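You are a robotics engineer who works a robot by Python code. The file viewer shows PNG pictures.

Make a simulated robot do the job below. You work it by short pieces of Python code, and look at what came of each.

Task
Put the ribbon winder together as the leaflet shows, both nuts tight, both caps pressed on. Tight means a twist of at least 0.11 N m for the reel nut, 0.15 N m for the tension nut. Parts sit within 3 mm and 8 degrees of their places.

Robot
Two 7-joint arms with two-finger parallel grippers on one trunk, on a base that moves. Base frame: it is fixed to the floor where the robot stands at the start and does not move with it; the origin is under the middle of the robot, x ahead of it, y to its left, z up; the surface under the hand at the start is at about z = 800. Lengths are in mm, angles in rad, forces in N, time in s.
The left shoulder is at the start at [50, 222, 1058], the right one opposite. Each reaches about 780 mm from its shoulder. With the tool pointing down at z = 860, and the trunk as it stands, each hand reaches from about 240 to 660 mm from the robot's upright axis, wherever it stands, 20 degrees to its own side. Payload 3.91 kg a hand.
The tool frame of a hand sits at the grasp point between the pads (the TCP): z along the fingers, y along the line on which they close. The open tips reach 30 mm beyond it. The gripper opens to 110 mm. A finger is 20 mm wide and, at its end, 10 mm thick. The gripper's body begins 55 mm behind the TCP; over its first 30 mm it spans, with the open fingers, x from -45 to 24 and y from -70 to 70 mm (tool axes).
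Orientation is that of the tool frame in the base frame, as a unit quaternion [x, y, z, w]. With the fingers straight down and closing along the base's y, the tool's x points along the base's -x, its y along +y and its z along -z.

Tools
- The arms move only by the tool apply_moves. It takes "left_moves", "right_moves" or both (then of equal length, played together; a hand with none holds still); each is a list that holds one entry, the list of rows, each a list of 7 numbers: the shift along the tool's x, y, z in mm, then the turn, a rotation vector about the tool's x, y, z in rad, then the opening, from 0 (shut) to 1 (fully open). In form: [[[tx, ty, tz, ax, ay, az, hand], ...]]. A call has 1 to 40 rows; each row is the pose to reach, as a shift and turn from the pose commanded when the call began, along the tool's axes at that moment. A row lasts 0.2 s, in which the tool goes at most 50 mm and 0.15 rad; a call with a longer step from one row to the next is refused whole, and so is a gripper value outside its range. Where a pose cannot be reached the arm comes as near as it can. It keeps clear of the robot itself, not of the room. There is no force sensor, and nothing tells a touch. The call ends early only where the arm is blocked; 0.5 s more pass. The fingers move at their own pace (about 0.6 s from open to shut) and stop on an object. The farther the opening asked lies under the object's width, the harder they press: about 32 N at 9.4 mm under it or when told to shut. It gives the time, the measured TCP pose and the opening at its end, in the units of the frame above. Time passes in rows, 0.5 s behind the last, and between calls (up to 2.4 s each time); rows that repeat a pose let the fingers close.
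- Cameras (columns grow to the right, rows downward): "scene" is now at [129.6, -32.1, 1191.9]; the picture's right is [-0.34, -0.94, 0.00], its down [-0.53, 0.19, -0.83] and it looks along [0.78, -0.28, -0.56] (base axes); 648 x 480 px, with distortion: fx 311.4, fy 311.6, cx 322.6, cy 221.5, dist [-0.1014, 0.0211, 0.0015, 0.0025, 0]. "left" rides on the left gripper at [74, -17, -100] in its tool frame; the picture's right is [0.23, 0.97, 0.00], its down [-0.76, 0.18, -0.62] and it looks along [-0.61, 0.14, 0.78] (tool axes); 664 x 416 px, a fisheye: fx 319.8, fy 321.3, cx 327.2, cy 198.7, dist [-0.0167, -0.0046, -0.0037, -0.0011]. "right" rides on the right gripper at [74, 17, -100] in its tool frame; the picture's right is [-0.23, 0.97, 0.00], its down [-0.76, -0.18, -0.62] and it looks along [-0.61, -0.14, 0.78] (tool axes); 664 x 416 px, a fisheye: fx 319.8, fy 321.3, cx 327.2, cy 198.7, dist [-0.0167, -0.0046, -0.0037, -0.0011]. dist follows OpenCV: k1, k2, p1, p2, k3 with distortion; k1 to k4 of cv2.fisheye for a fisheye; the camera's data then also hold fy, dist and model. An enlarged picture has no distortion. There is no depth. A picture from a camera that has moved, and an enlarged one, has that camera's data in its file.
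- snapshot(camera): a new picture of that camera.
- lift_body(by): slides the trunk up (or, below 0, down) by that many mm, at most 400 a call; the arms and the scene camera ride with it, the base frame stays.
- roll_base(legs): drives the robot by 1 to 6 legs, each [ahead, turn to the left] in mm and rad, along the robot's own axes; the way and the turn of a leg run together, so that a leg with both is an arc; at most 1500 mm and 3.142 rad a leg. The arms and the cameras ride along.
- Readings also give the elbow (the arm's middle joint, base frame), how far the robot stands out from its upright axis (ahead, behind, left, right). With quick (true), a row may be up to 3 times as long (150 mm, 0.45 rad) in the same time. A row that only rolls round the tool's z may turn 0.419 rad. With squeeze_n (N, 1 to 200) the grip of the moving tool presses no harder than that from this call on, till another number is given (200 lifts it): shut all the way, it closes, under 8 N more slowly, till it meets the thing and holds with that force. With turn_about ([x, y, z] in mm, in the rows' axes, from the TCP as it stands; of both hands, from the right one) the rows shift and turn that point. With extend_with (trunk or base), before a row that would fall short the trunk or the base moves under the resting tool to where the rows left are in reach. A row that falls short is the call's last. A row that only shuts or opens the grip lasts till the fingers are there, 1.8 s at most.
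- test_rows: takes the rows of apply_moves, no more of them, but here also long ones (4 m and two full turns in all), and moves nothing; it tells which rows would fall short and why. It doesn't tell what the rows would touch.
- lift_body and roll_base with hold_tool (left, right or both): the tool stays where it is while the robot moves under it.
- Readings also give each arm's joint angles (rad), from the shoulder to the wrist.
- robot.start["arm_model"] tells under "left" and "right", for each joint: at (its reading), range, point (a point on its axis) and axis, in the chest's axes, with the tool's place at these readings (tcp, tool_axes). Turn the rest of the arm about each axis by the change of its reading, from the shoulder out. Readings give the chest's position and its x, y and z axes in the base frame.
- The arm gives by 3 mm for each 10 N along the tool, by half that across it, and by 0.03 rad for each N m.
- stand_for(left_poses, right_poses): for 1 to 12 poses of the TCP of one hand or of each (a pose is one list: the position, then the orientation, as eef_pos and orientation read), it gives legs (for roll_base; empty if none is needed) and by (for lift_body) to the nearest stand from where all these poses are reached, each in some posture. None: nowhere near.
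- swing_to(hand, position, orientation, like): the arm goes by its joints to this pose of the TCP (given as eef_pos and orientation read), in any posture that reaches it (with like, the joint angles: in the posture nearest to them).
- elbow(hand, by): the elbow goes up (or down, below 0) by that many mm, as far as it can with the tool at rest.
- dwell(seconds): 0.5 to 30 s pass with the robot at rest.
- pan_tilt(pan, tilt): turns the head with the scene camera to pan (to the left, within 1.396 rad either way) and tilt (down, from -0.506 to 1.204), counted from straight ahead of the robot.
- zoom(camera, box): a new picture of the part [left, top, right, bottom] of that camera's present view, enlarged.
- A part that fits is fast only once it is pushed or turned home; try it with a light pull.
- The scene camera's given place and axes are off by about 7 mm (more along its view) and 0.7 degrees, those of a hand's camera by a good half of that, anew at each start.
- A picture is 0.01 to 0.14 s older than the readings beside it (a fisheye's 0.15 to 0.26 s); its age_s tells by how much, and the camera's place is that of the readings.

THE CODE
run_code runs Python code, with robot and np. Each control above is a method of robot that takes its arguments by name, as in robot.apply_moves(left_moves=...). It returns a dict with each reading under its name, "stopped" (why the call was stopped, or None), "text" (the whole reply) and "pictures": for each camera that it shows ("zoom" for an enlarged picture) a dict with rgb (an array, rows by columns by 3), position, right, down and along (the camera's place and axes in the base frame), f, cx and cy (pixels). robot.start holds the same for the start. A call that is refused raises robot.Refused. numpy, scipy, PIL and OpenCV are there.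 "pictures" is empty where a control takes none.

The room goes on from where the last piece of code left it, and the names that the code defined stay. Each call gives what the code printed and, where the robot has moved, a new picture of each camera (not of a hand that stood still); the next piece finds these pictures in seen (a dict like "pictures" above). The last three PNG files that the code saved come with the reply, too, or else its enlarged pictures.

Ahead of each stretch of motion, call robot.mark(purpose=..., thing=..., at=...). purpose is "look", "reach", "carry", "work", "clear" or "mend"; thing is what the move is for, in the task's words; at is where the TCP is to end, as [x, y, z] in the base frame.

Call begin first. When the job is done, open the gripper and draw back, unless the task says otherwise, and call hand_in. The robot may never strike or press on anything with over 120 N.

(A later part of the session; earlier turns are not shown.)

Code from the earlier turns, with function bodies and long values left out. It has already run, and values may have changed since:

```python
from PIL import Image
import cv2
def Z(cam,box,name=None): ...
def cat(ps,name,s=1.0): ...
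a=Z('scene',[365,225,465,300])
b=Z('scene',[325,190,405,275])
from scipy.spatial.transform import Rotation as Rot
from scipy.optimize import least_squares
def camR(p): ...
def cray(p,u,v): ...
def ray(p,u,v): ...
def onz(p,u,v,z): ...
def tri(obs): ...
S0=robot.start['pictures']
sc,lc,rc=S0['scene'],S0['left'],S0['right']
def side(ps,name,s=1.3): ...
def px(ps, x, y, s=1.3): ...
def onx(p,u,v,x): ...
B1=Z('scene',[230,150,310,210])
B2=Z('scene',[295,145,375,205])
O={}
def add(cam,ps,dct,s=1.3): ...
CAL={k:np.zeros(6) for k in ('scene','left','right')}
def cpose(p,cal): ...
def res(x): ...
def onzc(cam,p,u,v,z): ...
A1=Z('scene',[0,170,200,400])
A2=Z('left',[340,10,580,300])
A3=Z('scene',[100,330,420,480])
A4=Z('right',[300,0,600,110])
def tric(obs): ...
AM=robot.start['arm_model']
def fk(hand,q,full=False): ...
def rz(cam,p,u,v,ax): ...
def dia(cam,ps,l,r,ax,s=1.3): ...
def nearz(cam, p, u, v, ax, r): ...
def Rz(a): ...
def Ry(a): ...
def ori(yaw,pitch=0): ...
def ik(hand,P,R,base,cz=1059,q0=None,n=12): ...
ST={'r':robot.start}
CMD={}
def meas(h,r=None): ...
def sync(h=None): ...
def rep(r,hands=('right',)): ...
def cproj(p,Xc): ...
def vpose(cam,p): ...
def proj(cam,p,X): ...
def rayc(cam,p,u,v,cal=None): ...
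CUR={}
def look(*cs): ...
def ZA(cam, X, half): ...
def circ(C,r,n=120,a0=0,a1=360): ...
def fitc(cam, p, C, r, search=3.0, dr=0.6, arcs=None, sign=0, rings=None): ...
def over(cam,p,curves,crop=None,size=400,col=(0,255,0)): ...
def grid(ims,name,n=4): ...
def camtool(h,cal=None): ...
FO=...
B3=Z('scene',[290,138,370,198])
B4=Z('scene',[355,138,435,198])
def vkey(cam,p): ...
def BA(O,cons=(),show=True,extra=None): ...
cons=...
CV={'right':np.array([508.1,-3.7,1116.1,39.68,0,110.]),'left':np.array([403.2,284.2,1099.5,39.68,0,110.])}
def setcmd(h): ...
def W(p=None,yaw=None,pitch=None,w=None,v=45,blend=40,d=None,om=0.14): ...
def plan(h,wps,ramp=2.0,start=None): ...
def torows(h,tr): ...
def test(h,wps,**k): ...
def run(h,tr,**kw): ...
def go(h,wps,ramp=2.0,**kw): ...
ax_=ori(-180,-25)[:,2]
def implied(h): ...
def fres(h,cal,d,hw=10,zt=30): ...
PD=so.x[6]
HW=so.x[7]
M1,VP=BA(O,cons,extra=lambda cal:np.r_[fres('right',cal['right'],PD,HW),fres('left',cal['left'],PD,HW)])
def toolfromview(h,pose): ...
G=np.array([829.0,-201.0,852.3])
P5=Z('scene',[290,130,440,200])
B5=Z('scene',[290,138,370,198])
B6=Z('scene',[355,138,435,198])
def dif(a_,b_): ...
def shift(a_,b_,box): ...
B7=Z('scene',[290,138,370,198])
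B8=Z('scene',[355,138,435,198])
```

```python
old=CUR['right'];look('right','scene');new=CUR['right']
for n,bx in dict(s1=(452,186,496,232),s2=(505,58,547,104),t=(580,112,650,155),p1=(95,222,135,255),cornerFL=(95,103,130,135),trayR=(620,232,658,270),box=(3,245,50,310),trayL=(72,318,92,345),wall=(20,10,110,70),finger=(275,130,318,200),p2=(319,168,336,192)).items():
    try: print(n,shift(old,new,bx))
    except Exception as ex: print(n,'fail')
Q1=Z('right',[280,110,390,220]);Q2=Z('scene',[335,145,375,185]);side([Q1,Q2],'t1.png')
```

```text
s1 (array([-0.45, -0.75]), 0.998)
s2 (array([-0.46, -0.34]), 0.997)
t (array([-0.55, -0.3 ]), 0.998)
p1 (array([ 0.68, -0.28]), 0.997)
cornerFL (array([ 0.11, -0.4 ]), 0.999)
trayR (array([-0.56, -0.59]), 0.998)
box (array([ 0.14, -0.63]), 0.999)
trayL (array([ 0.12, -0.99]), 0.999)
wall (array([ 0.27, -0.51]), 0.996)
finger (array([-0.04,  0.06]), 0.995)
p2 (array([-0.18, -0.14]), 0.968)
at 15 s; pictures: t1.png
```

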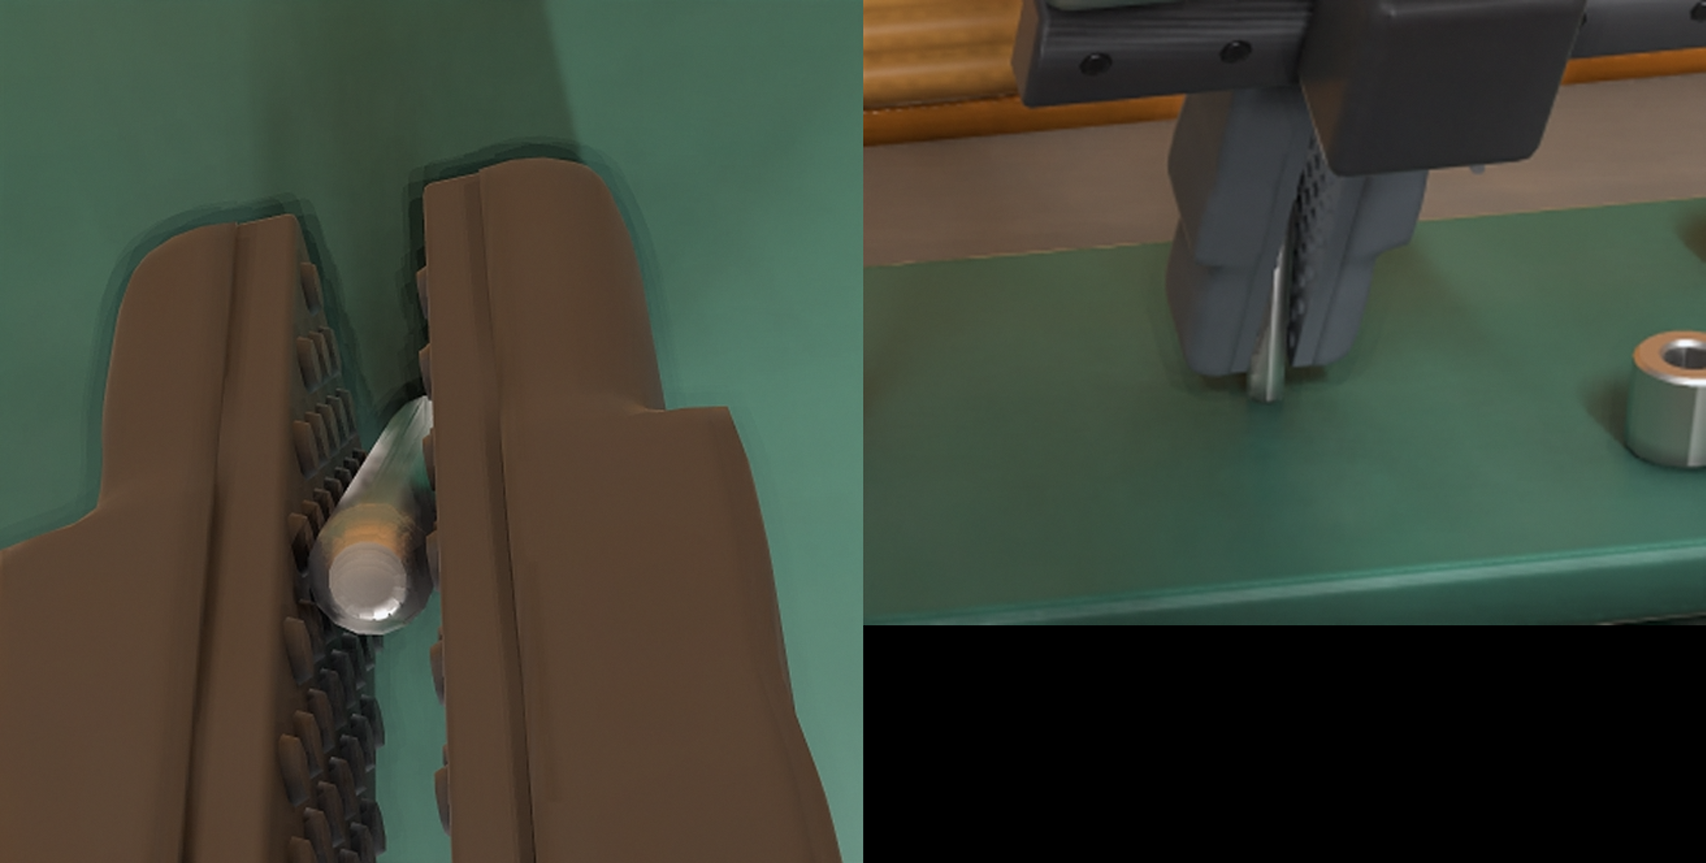

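```python
OBS={'wheel':(518.7,-107.7,55,821),'wheelU':(518.7,-107.7,36,864),'wheelS':(518.7,-107.7,9,872),'spindle':(512.1,-217.3,18,823),'spindleT':(512.1,-217.3,6,880),
'core':(555.5,-292.8,15,834),'nut1':(475.5,-269.3,14,824),'nut2':(480,-385,13,824),'handle':(411.2,-287.7,10,840),'pinA':(445.2,-320.6,4,865),'hA':(445.2,-320.6,9,826),'pinB':(444.4,-375.2,4,865),'hB':(444.4,-375.2,9,826),
'cpin':(486.6,-339.8,3,857),'rollL':(691.9,-30.6,13,838),'rollR':(618.9,-157.3,13,838),'blue1':(681.2,-112.6,30,822),'blue2':(681.1,-192.9,30,822),'disc1':(679.9,-267.5,17,823),'disc2':(679.6,-322.3,17,823),'peg':(678.3,-376.8,8,824),
'p1':(838.3,-126.8,4,894),'p2':(836.3,-200.2,3,860),'s1':(806.5,-260.9,9,832),'s2':(861.4,-297.5,9,832),'tc':(832.1,-346.7,9,836),'t':(832.1,-346.7,3,868),'felt':(492.5,-10.4,14,813.5)}
def boxpts(x0,x1,y0,y1,z0,z1,st=4):
    g=lambda a_,b_:np.linspace(a_,b_,int(abs(b_-a_)/st)+2)
    P=np.stack(np.meshgrid(g(x0,x1),g(y0,y1),g(z0,z1),indexing='ij'),-1);m=np.zeros(P.shape[:3],bool);m[[0,-1]]=1;m[:,[0,-1]]=1;m[:,:,[0,-1]]=1;return P[m]
BODY=np.vstack([boxpts(-45,24,-70,70,-85,-55,5),boxpts(24,100,-12,46,-125,-78,6)])
def handpts(w):
    return np.vstack([BODY]+[boxpts(-10,10,s*w/2,s*(w/2+t_),z0,z1) for s in(-1,1) for t_,z0,z1 in((10.5,5,30),(15,-55,5))])
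def clear(tr,skip=(),held=None):
    tr=np.array(tr);tr=np.vstack([tr,(tr[1:]+tr[:-1])/2]) if len(tr)>1 else tr;best={}
    for q in tr:
        hp=handpts(q[5])
        if held is not None: hp=np.vstack([hp,held])
        P=hp@ori(q[3],q[4]).T+q[:3]
        for n,(x,y,r_,z) in OBS.items():
            if n in skip: continue
            dr=np.hypot(P[:,0]-x,P[:,1]-y)-r_;dz=P[:,2]-z
            d_=np.where((dr>0)&(dz>0),np.hypot(dr,dz),np.maximum(dr,dz)).min();best[n]=min(best.get(n,1e9),d_)
    print('clearance',[(n,round(float(v),1)) for n,v in sorted(best.items(),key=lambda kv:kv[1])[:5]])
# leaflet corners
print('leaflet BL',onzc('scene',sc,488,270,804),'BR',onzc('scene',sc,633,234,804))
print('leaflet TR',tric([('scene',sc,624,99),('right',rc,37,318)]))
print('leaflet TL',tric([('scene',sc,477,104),('scene',CUR['scene'],570,100)]))
def ik2(P,R,base,cz,el):
    Rb=Rz(np.degrees(base[2]));Pc=Rb.T@(np.array(P,float)-[base[0],base[1],cz]);Rc=Rb.T@R;rg=np.array(AM['right']['range'])
    s=np.array([-0.5,2.0,0,1.5,-0.6,0.7,0.2])
    def r_(q):
        p,Rt=fk('right',q);return np.r_[p-Pc,200*Rot.from_matrix(Rt@Rc.T).as_rotvec(),0.05*(q-s)]
    so=least_squares(r_,s,bounds=(rg[:,0]+.05,rg[:,1]-.05));pts=fk('right',so.x,True)[2]
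    return round(np.linalg.norm(so.fun[:6]),1),so.x,Rb@pts[3]+[base[0],base[1],cz]
base=(55,-135,np.radians(80))
for nme,P in dict(p1lo=(838,-127,848),p1hi=(838,-127,960),p2lo=(836,-200,848),p2hi=(836,-200,950),cp=(839,-79,980),washL=(679,43,838),wheel=(519,-108,880),spin=(512,-217,860),nut1=(475,-269,845),handle=(411,-288,850),redcap=(425,47,840),crank=(505,-341,840)).items():
    print(nme,*ik2(P,ori(-180),base,1110,0))
```

```text
leaflet BL [ 412.13 -459.14  804.  ] BR [ 381.14 -875.41  804.  ]
leaflet TR (array([ 523.27, -862.98, 1070.09]), array([0.04, 0.04]))
leaflet TL (array([ 623.47, -543.95, 1045.32]), array([2.27, 2.27]))
p1lo 0.0 [-0.38  1.82 -0.97  0.74 -0.24  1.07  0.08] [ 576.23 -144.35 1158.32]
p1hi 0.0 [-0.04  2.   -1.11  0.78 -0.39  1.27  0.14] [ 559.   -159.34 1216.46]
p2lo 0.0 [-0.31  1.8  -1.35  0.71  0.1   1.09 -0.17] [ 575.67 -156.79 1154.85]
p2hi 0.0 [ 0.13  1.99 -1.45  0.75 -0.26  1.25 -0.04] [ 556.77 -183.92 1211.18]
cp 0.0 [-0.15  1.99 -0.84  0.73 -0.53  1.36  0.26] [ 561.31 -144.05 1214.34]
washL 0.0 [-0.52  2.24 -0.66  1.59 -0.42  0.61  0.7 ] [ 537.25  -66.81 1254.24]
wheel 0.0 [ 0.26  2.52 -1.37  2.43 -1.24  0.4   1.21] [ 460.43 -211.52 1333.05]
spin 0.0 [ 0.21  2.52 -1.84  2.38 -0.37  0.12 -0.02] [ 460.67 -208.69 1333.94]
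nut1 0.0 [-0.65  2.2  -1.75  2.39 -1.48 -0.79  1.11] [ 547.76  -77.37 1238.22]
handle 9.7 [ 0.38  2.52 -2.43  2.46 -1.64 -0.18  0.79] [ 447.43 -254.8  1321.63]
redcap 0.0 [-0.27  2.02 -0.33  2.45 -1.76  0.85  2.33] [ 558.33 -120.64 1223.63]
crank 0.0 [-1.07  1.96 -1.62  2.12 -1.51 -1.12  1.22] [ 575.28  -91.58 1157.09]
at 15 s; pictures: none, as the robot has not moved
```

```python
robot.mark(purpose='clear',thing='base plate of the ribbon winder',at=(G-55*ax_).tolist())
tr=np.vstack([plan('right',[W(G+[0,0,1.5],v=10)],0),])
tr=np.vstack([tr,plan('right',[W(w=24)],0,start=tr[-1])])
run('right',tr)
robot.mark(purpose='reach',thing='white washer',at=[607,-275.5,838])
wp=[W(G-75*ax_,v=30),W([690,-250,925],pitch=-8,w=34),W([606.5,-275.5,872],pitch=0,w=34)]
tr=plan('right',wp);clear(tr);test('right',wp);run('right',tr)
look('scene','right')
```

```text
t=15.5 right pos [ 830.3 -202.   854.4] err [ 1.3 -1.   0.6] rot err(mrad) [-3.47  0.73 -2.82] w 23.7 q [-0.88  2.2  -0.12  1.01 -0.58  0.62  0.14] elbow [ 490.5 -215.7 1152. ] chest z 1060.5
clearance [('p2', 8.2), ('core', 27.2), ('p1', 27.2), ('s1', 32.2), ('disc1', 42.7)]
10 rows
every row is in reach
t=18.0 right pos [ 606.3 -276.5  872. ] err [-0.2 -1.   0. ] rot err(mrad) [ 0.  0. -2.] w 33.9 q [-0.04  2.32 -0.88  1.72 -0.63  0.81  0.1 ] elbow [ 387.6 -284.8 1248.1] chest z 1058.5
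at 18 s; pictures: scene, right
```

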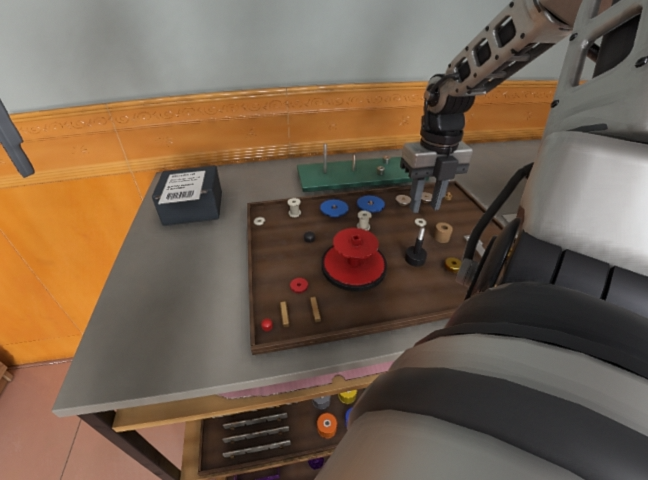

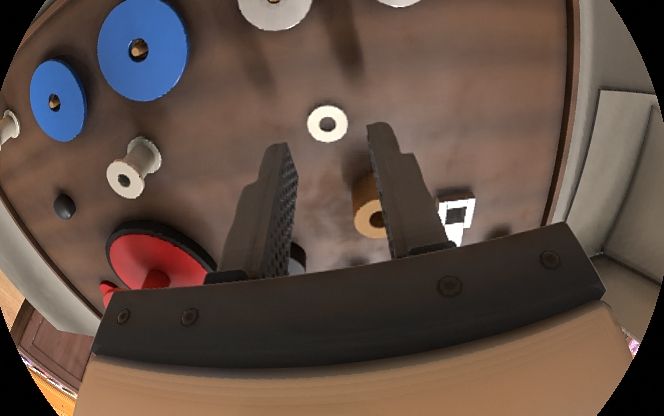

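```python
def obsfit(cam,n,C,r_,rings=None,half=None,search=3,dr=0.25,arcs=None,addO=True):
    z=ZA(cam,C,half or max(2.2*max([r_]+[x[0] for x in rings or []]),14));ft=fitc(cam,z,C,r_,search=search,rings=rings,dr=dr,arcs=arcs);ft['n']=n
    if addO: O.setdefault(n,[]).append((cam,z,*ft['uv'],0.0004))
    print(cam,n,ft['C'],'r',round(ft['r'],3),'s',round(ft['s'],2));ft['im']=over(cam,z,ft['draw']);return ft
far=[(70,290)]
f1=obsfit('right','washR',M1['washR'],4.4,[(11,0,far)]);f2=obsfit('right','rollR',M1['rollR'],4.4,[(13,0,far)])
f3=obsfit('scene','washR',M1['washR'],4.4,[(11,0,far)]);f4=obsfit('scene','rollR',M1['rollR'],4.4,[(13,0,far)])
grid([f1['im'],f2['im'],f3['im'],f4['im']],'t1.png')
P1=Z('right',[25,10,175,135]);P2=Z('scene',[400,185,460,240]);side([P1,P2],'t2.png')
P3=Z('right',[255,95,400,215]);Image.fromarray(P3['rgb']).save('t3.png')
```

```text
right washR [ 607.94 -274.25  810.5 ] r 4.32 s 7.12
right rollR [ 619.34 -159.21  838.13] r 4.32 s 7.85
scene washR [ 608.57 -274.98  810.5 ] r 4.381 s 7.55
scene rollR [ 618.74 -157.14  838.13] r 4.386 s 6.58
at 18 s; pictures: t1.png, t2.png, t3.png
```

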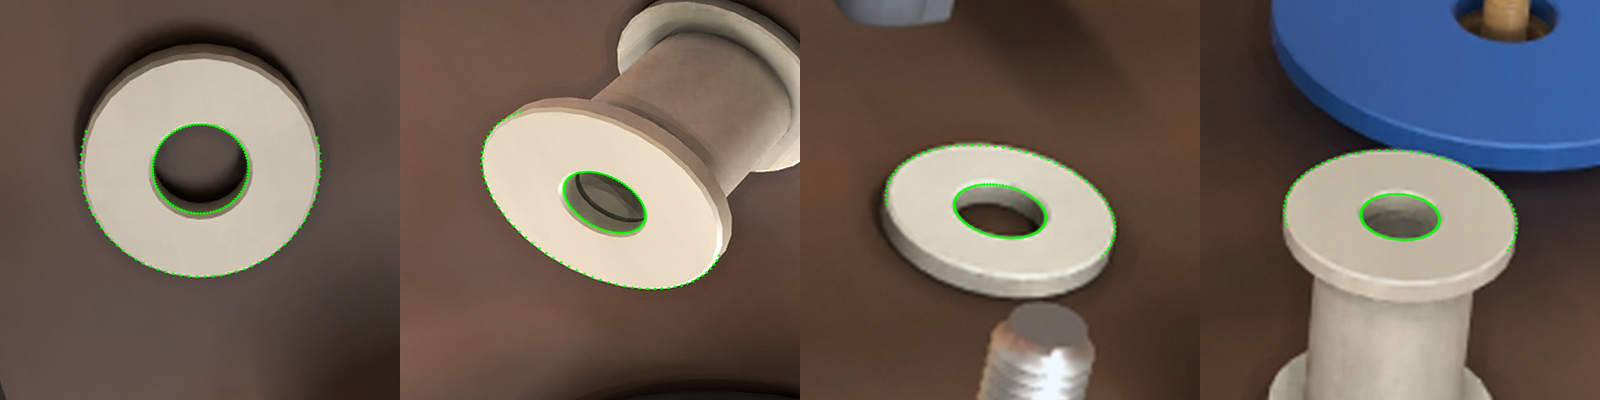

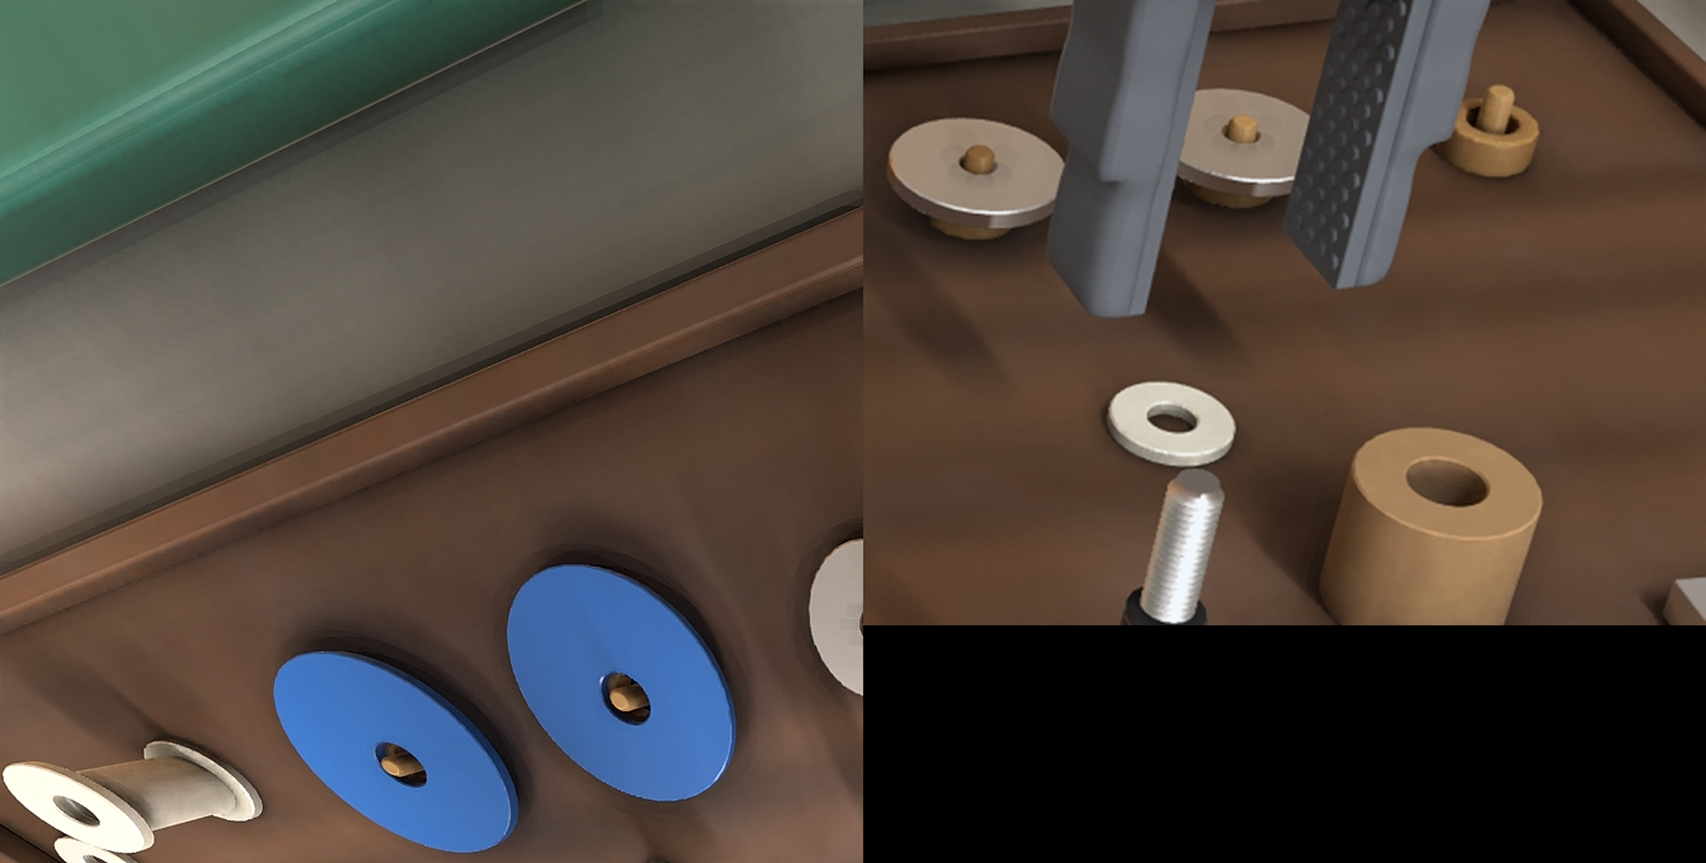

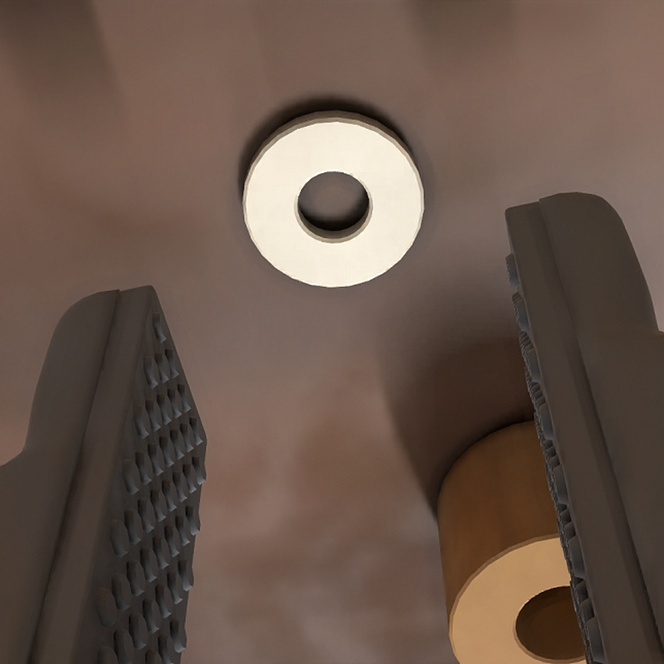

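```python
add('right',[P1,P2],dict(blue2=(620,701),blue1=(392,767)))
add('scene',[P1,P2],dict(disc1=(979,153),disc2=(1243,122),peg=(1499,91),spin=(1197,481),core=(1447,483)))
FO['right']+=[((P3,152,284),(1,-1),33.9),((P3,207,441),(-1,-1),33.9),((P3,504.5,208),(1,1),33.9)]
# tool +y is world -y here
add('scene',[P1,P2],dict(fA=(1285,232)))
add('right',P3,dict(fA=(504.5,208)))
add('scene',[P1,P2],dict(fB=(1146,314)))
add('right',P3,dict(fB=(207,441)))
cons2=cons+[lambda D:(D['fA'][2]-D['fB'][2])/.2,lambda D:(abs(D['fA'][1]-D['fB'][1])-(33.9+2*PD))/.2]
M1,VP=BA(O,cons2,extra=lambda cal:np.r_[fres('right',cal['right'],PD,HW),fres('left',cal['left'],PD,HW)])
print(camtool('right')[0])
Pt,Rt=toolfromview('right',VP[vkey('right',P3)]);print('tool',Pt,Pt-CMD['right'][0],1000*Rot.from_matrix(Rt@CMD['right'][1].T).as_rotvec())
for ft in (f1,f3):
    p=dict(ft['p']);p['_pose']=VP[vkey(ft['cam'],p)]
    g=fitc(ft['cam'],p,M1['washR'],11,search=.6,arcs=far,dr=.4);print(g['C'],g['r'])
    g=fitc(ft['cam'],p,M1['washR'],4.4,search=.6,dr=.4);print(g['C'],g['r'])
p=dict(P2);p['_pose']=VP[vkey('scene',p)]
print('washer bottom',nearz('scene',p,*px([P1,P2],1186,466)[1:],M1['washR'],10.8),'core bottom',nearz('scene',*px([a,b],1322,414),M1['core'],14.8))
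```

```text
cost 43.61763063391682 n 116
scene [ 1.42  1.91 -3.66] [ 1.45 -0.63 -0.71]
left [-0.48 -3.48  1.69] [2.97 7.96 2.43]
right [-1.3  -0.12  6.62] [ 5.85 -0.4  -0.38]
felt [492.13 -10.04 812.81]; spool [ 518.5  -107.55  870.9 ]; blue1 [ 681.3  -112.41  821.57]; rollL [692.   -30.38 837.16]; washL [678.49  43.75 809.92]; trayFL [739.84  66.59 816.07]; p1b [ 838.08 -126.6   816.09]; p2b [ 836.17 -200.12  816.09]; handle [ 410.85 -287.62  839.57]; pinA [ 444.88 -320.6   863.77]; pinB [ 444.11 -375.28  864.05]; nut2 [ 479.67 -384.95  823.32]; nut1 [ 475.16 -269.2   823.38]; cpin [ 486.3  -339.79  856.39]; csq [ 528.83 -343.61  816.28]; core [ 555.27 -292.78  833.25]; spin [ 511.84 -217.23  878.95]; washR [ 607.84 -274.6   810.03]; peg [ 678.46 -376.81  823.03]; disc2 [ 679.42 -322.2   822.34]; rollR [ 618.94 -157.24  837.08]; blue2 [ 680.57 -192.74  821.7 ]; disc1 [ 679.78 -267.33  822.3 ]; s1 [ 806.36 -260.8   831.29]; s2 [ 861.36 -297.48  831.32]; ttop [ 831.95 -346.73  867.34]; p2t [ 836.15 -200.03  859.22]; p1t [ 838.33 -126.41  893.13]; fA [ 617.96 -294.1   841.59]; fB [ 598.45 -258.38  841.65]; 
[ 70.37  14.82 -94.75]
tool [ 607.96 -276.19  871.3 ] [ 1.46 -0.69 -0.7 ] [ 1.44 -0.5  -2.14]
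[ 607.81 -274.6   810.03] 10.917280672172481
[ 607.85 -274.61  810.03] 4.361526243165968
[ 607.9  -274.66  810.03] 10.939015045043895
[ 607.81 -274.56  810.03] 4.321525162628324
washer bottom 807.8 core bottom 808.5
at 18 s; pictures: none, as the robot has not moved
```

```python
Pk=CV['right'][:3]+[-0.1,1.6,-33.7]
robot.mark(purpose='reach',thing='white washer',at=Pk.tolist())
go('right',[W(Pk+[0,0,8],w=30,v=16,blend=3),W(Pk,v=5)],ramp=1.5)
go('right',[W(w=0)],ramp=0,squeeze_n=15)
look('right');H1=Z('right',[280,110,390,220]);H2=Z('scene',[400,190,450,235])
robot.mark(purpose='carry',thing='white washer',at=[836,-127,848])
go('right',[W(d=[0,0,70],v=25)])
look('right');H3=Z('right',[280,110,390,220]);H4=Z('scene',[400,160,460,215])
side([H1,H2],'t1.png');side([H3,H4],'t2.png')
```

```text
t=19.5 right pos [ 606.6 -274.5  838.1] err [ 0.2 -0.6 -0.2] rot err(mrad) [ 2.  4. -2.] w 30.2 q [-0.11  2.25 -0.86  1.72 -0.67  0.74  0.12] elbow [ 400.5 -290.5 1232.6] chest z 1058.5
t=20.5 right pos [ 606.4 -274.6  838.2] err [ 0.  -0.7 -0.1] rot err(mrad) [ 2.  4. -2.] w 21.2 q [-0.11  2.25 -0.86  1.72 -0.67  0.74  0.12] elbow [ 400.5 -290.5 1232.6] chest z 1058.5
t=22.0 right pos [ 606.3 -275.   908.6] err [-0.1 -1.1  0.3] rot err(mrad) [ 2.  4. -2.] w 21.2 q [-0.01  2.39 -0.87  1.71 -0.59  0.9   0.07] elbow [ 371.2 -277.8 1264.2] chest z 1058.0
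at 22 s; pictures: scene, right, t1.png, t2.png
```

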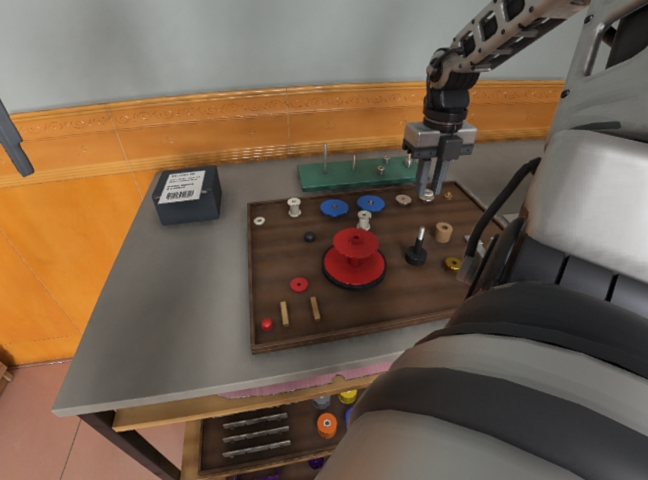

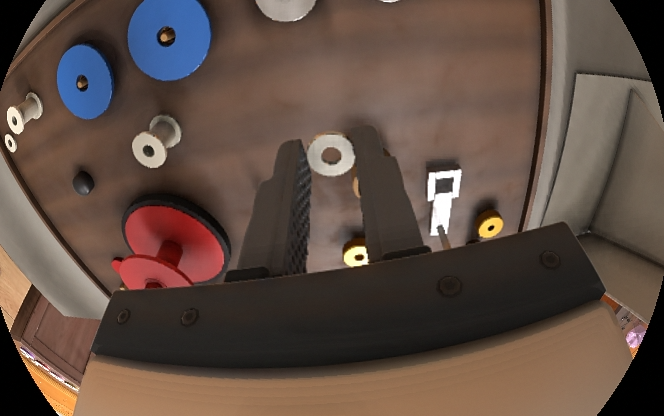

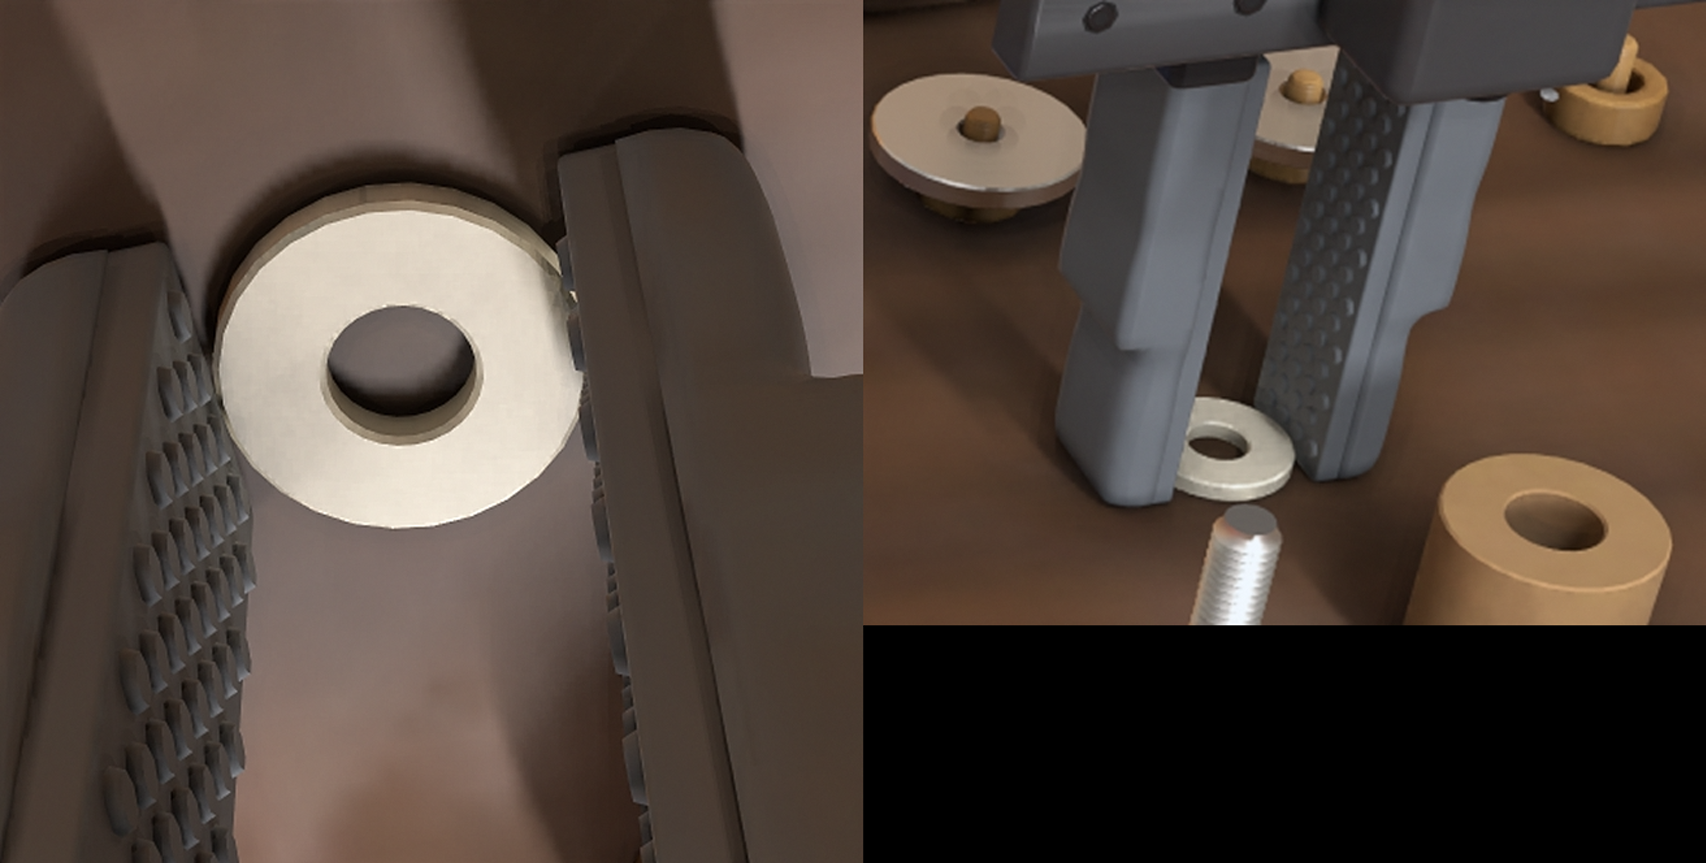

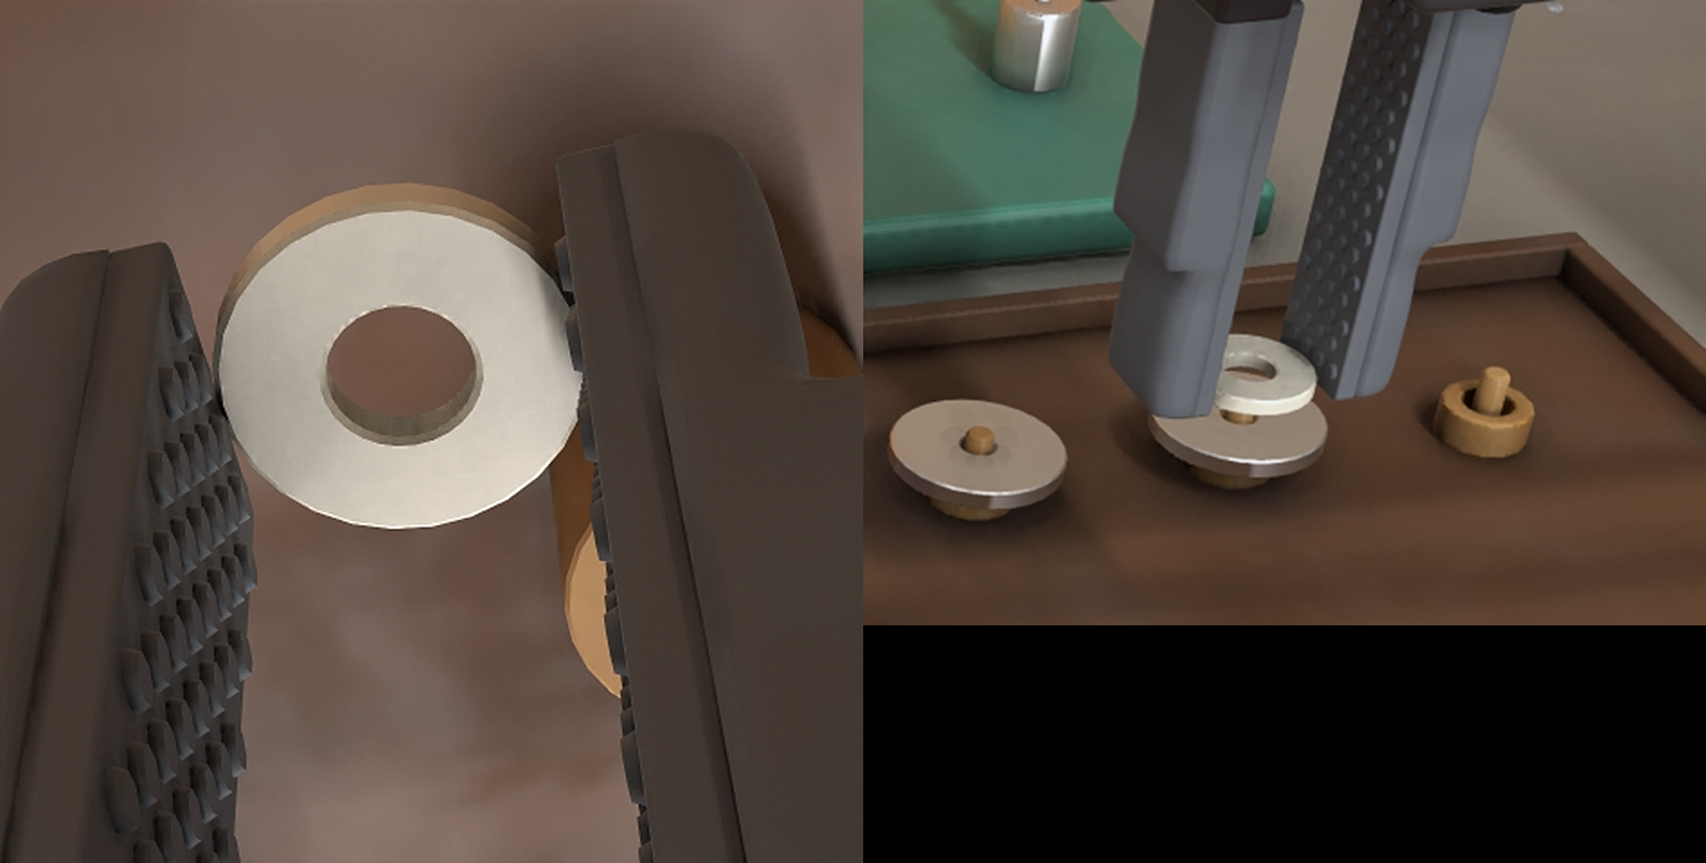

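```python
r=ST['r'];print(r['robot x, y, heading'],r['chest position'],np.degrees(np.arctan2(r['chest axes'][0][1],r['chest axes'][0][0])))
for uv in [(100,407),(250,383),(380,357)]: print(onzc('scene',CUR['scene'],*uv,804))
robot.mark(purpose='carry',thing='white washer',at=[836,-127,848])
r=robot.roll_base(legs=[[0,0.955],[-208.5,0],[0,-0.285]],hold_tool='right');print(r['text']);rep(r)
```

```text
[42.5, 15.1, 0.689] [43.9, 16.2, 1058.0] 39.7336762978311
[352.47 255.2  804.  ]
[352.77  73.21 804.  ]
[353.67 -95.69 804.  ]
t: 26.1
left_eef_pos: [277.3, 401.1, 1099.4]
left_orientation: [-0.516, 0.857, 0.0, 0.0]
left_width: 110.1
left_joint angles: [2.018, 0.035, -1.429, 1.082, -1.232, 1.904, -2.0]
left_elbow: [4.9, 397.2, 1189.3]
right_eef_pos: [607.3, -274.6, 907.0]
right_orientation: [1.0, 0.003, -0.001, 0.0]
right_width: 21.2
right_joint angles: [0.443, 2.536, -1.632, 1.707, -0.538, 0.881, -0.19]
right_elbow: [378.7, -223.7, 1266.1]
trunk travel left (down, up): [-299.0, 183.0]
robot x, y, heading: [44.7, 15.6, 1.079]
stands out: [494.0, 293.0, 293.0, 731.0]
chest position: [44.0, 16.2, 1058.0]
chest axes: [[0.4729, 0.8811, 0.0], [-0.8811, 0.4729, 0.0], [0.0, 0.0, 1.0]]
head pan, tilt: [-0.902, 0.649]
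cut short: leg 1
t=26.1 right pos [ 607.3 -274.6  907. ] err [ 0.9 -0.7 -1.3] rot err(mrad) [-0.  2.  6.] w 21.2 q [ 0.44  2.54 -1.63  1.71 -0.54  0.88 -0.19] elbow [ 378.7 -223.7 1266.1] chest z 1058.0
at 26 s; pictures: scene, left
```

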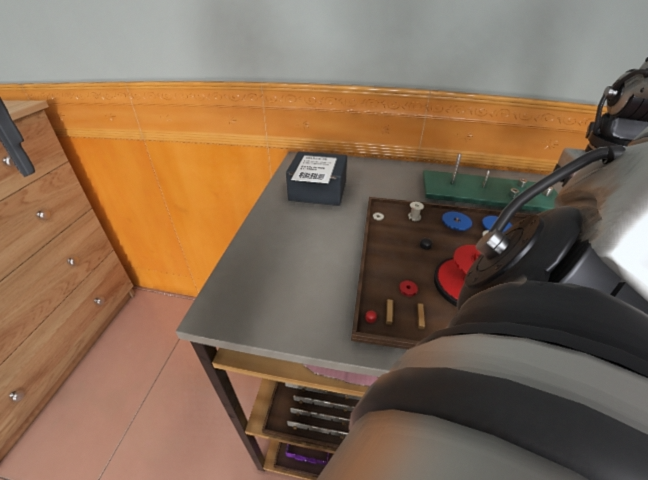

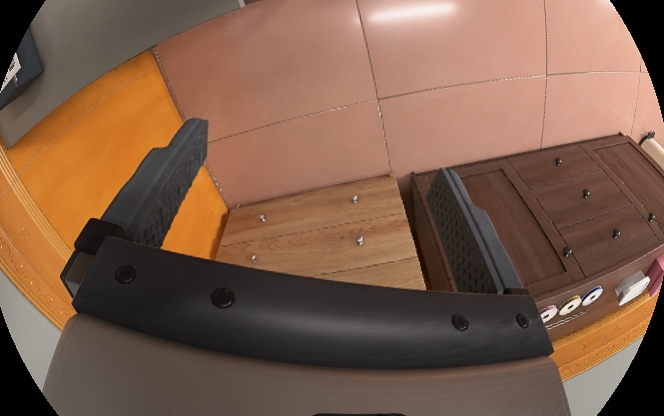

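```python
look('scene');E1=Z('scene',[170,310,270,400]);E2=Z('scene',[240,335,370,480]);side([E1,E2],'t1.png')
```

```text
at 26 s; pictures: t1.png
```

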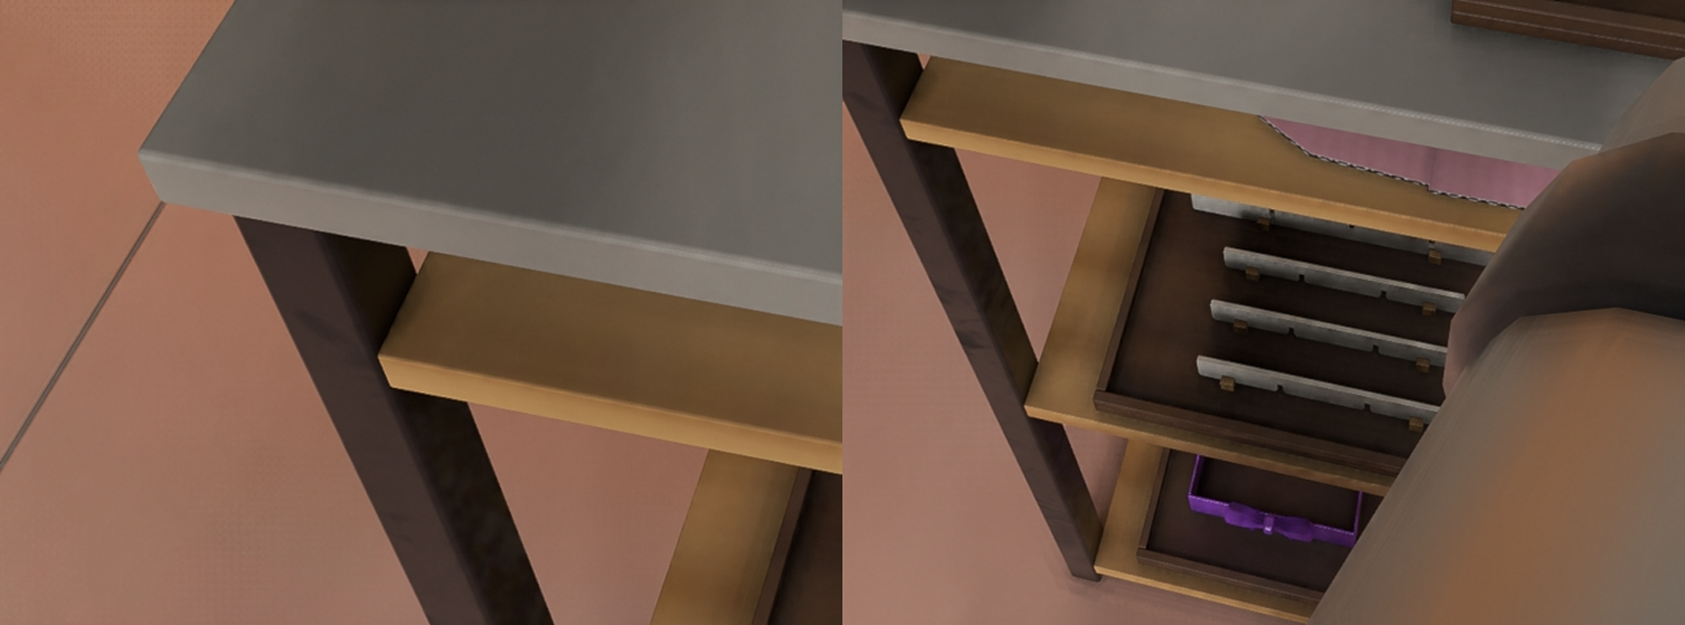

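```python
for n,uv,z in [('corner',(139,152),803),('edge',(840,277),803),('edge2',(1600,147),803),('legfoot',(1075,578),0),('legfoot2',(1100,581),0),('low',(1096,567),80),('traybot',(1452,22),803)]:
    print(n,onzc('scene',*px([E1,E2],*uv),z))
print('tray near top',tric([('scene',)+px([A3,A4],249,269),('right',)+px([A3,A4],1495,450),('left',)+px([A1,A2],1053,209)]))
print('table corner',tric([('scene',)+px([E1,E2],139,152),('left',)+px([A1,A2],1475,256)]))
print('mid shelf corner',tric([('scene',)+px([E1,E2],1027,404),('right',)+px([A3,A4],1383,346)]))
print('low shelf corner',tric([('scene',)+px([E1,E2],1096,567),('right',)+px([A3,A4],1243,358)]))
```

```text
corner [357.42 316.14 803.  ]
edge [356.6  156.77 803.  ]
edge2 [355.52  16.63 803.  ]
legfoot [372.07 312.95   0.  ]
legfoot2 [373.76 293.3    0.  ]
low [365.77 283.43  80.  ]
traybot [391.19  68.19 803.  ]
tray near top (array([393.3 ,  66.18, 817.21]), array([1.86, 1.95, 0.94]))
table corner (array([359.41, 318.36, 798.61]), array([0.57, 0.57]))
mid shelf corner (array([372.04, 289.88, 374.01]), array([0.65, 0.65]))
low shelf corner (array([370.68, 288.54,  53.64]), array([0.22, 0.22]))
at 26 s; pictures: none, as the robot has not moved
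```

```python
for uv in [(0,285),(830,168),(1680,122)]: print('back edge',onzc('scene',*px([B1,B2],*uv),803))
print('joint bottom R',tric([('scene',)+px([B1,B2],1612,122),('scene',)+px([B3,B4],1639,88)]))
E3=Z('scene',[400,80,560,190]);side([E3],'t1.png')
Image.fromarray(cv2.resize(S0['scene']['rgb'][80:200,220:400],None,fx=5,fy=5,interpolation=cv2.INTER_CUBIC)).save('t2.png')
```

```text
back edge [966.25 -48.84 803.  ]
back edge [ 963.96 -288.59  803.  ]
back edge [ 960.05 -510.64  803.  ]
joint bottom R (array([ 972.52, -493.56,  800.4 ]), array([0.12, 0.12]))
at 26 s; pictures: t1.png, t2.png
```

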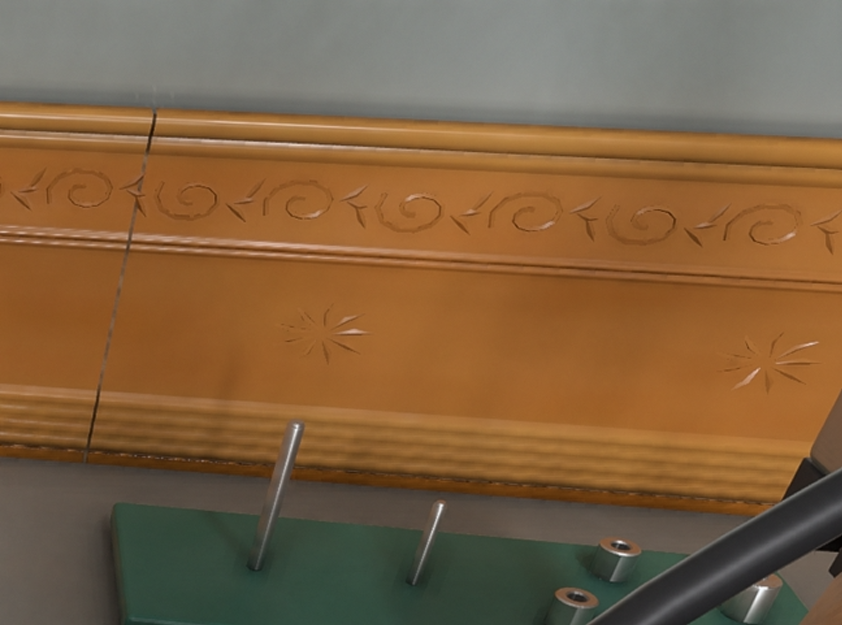

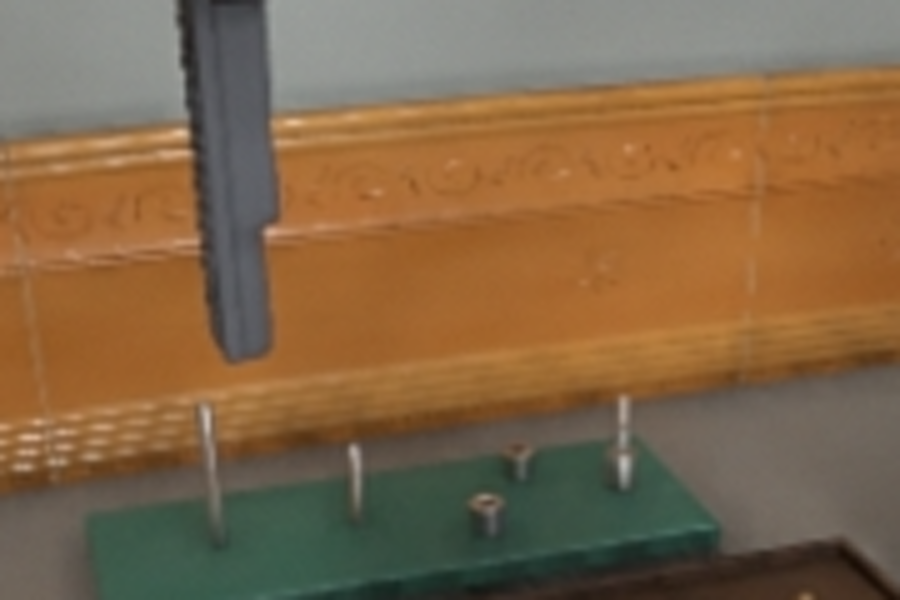

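```python
robot.mark(purpose='carry',thing='white washer',at=[836,-127,848])
go('right',[W([762,-66,955],yaw=-188.2)])
r=robot.roll_base(legs=[[0,0.569],[-177.5,0],[0,-0.426]]);print(r['text']);ST['r']=r
```

```text
t=28.0 right pos [761.3 -65.2 953.9] err [-0.7  0.8 -1.1] rot err(mrad) [-0.29 -3.99  7.05] w 21.2 q [-0.2   2.3  -0.8   1.2  -0.41  1.18  0.33] elbow [ 491.8 -113.1 1236.8] chest z 1058.0
t: 32.6
left_eef_pos: [233.2, 253.3, 1100.0]
left_orientation: [-0.576, 0.818, 0.001, 0.0]
left_width: 110.1
left_joint angles: [2.018, 0.033, -1.429, 1.08, -1.232, 1.906, -2.0]
left_elbow: [-34.4, 214.6, 1190.5]
right_eef_pos: [777.5, -138.7, 954.4]
right_orientation: [1.0, 0.003, 0.001, -0.001]
right_width: 21.2
right_joint angles: [-0.194, 2.295, -0.799, 1.201, -0.415, 1.178, 0.333]
right_elbow: [514.0, -221.2, 1236.9]
trunk travel left (down, up): [-299.0, 183.0]
robot x, y, heading: [61.1, -160.1, 1.22]
stands out: [494.0, 293.0, 293.0, 770.0]
chest position: [55.9, -159.8, 1057.5]
chest axes: [[0.3426, 0.9395, 0.0001], [-0.9395, 0.3426, 0.0001], [0.0001, -0.0001, 1.0]]
head pan, tilt: [-0.902, 0.649]
at 33 s; pictures: scene, right, left
```

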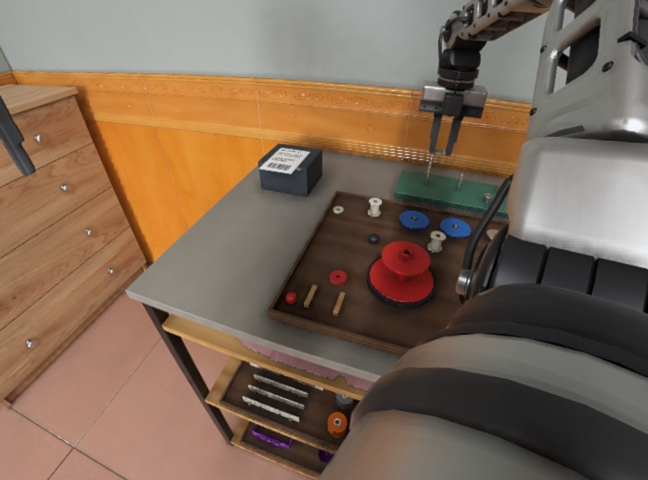

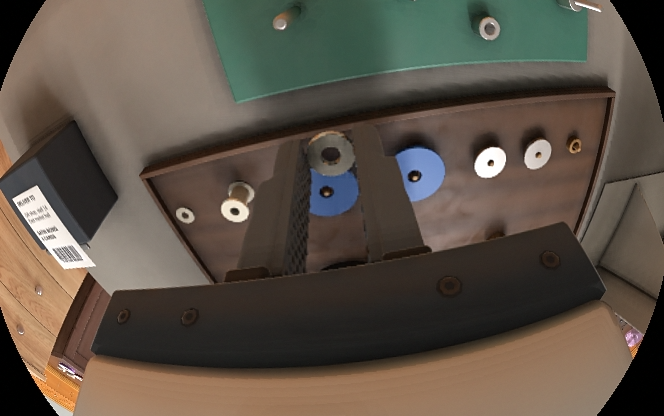

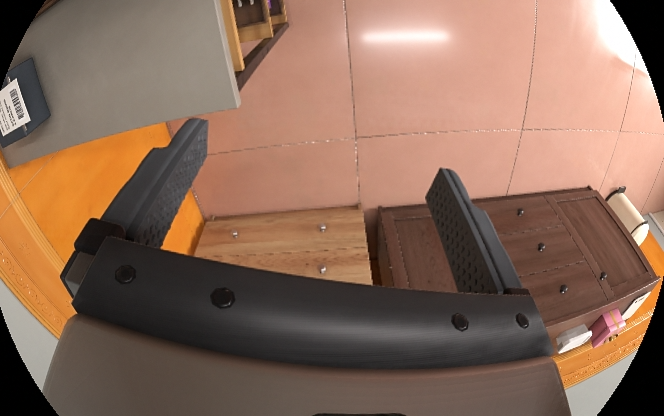

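```python
def vpose(cam,p):
    if '_pose' in p: return p['_pose']
    k=vkey(cam,p)
    return VP[k] if k in VP else cpose(p,CAL[cam])
look('scene','right')
fs=[obsfit('right','rollL',M1['rollL'],4.4,[(13,0,far)],search=4),obsfit('right','washL',M1['washL'],4.4,[(11,0,far)],search=4),obsfit('right','s1',M1['s1'],5.0,[(8.3,0,None)],search=4),obsfit('right','p1t',M1['p1t'],2.7,search=4)]
grid([x['im'] for x in fs],'t1.png')
P1=Z('right',[395,120,595,200]);P2=Z('right',[460,0,610,60]);side([P1,P2],'t2.png')
```

```text
right rollL [690.96 -32.08 837.16] r 4.391 s 7.38
right washL [676.84  42.4  809.92] r 4.392 s 7.7
right s1 [ 805.97 -261.99  831.29] r 4.943 s 3.79
right p1t [ 836.53 -127.62  893.13] r 2.844 s 3.83
at 33 s; pictures: t1.png, t2.png
```

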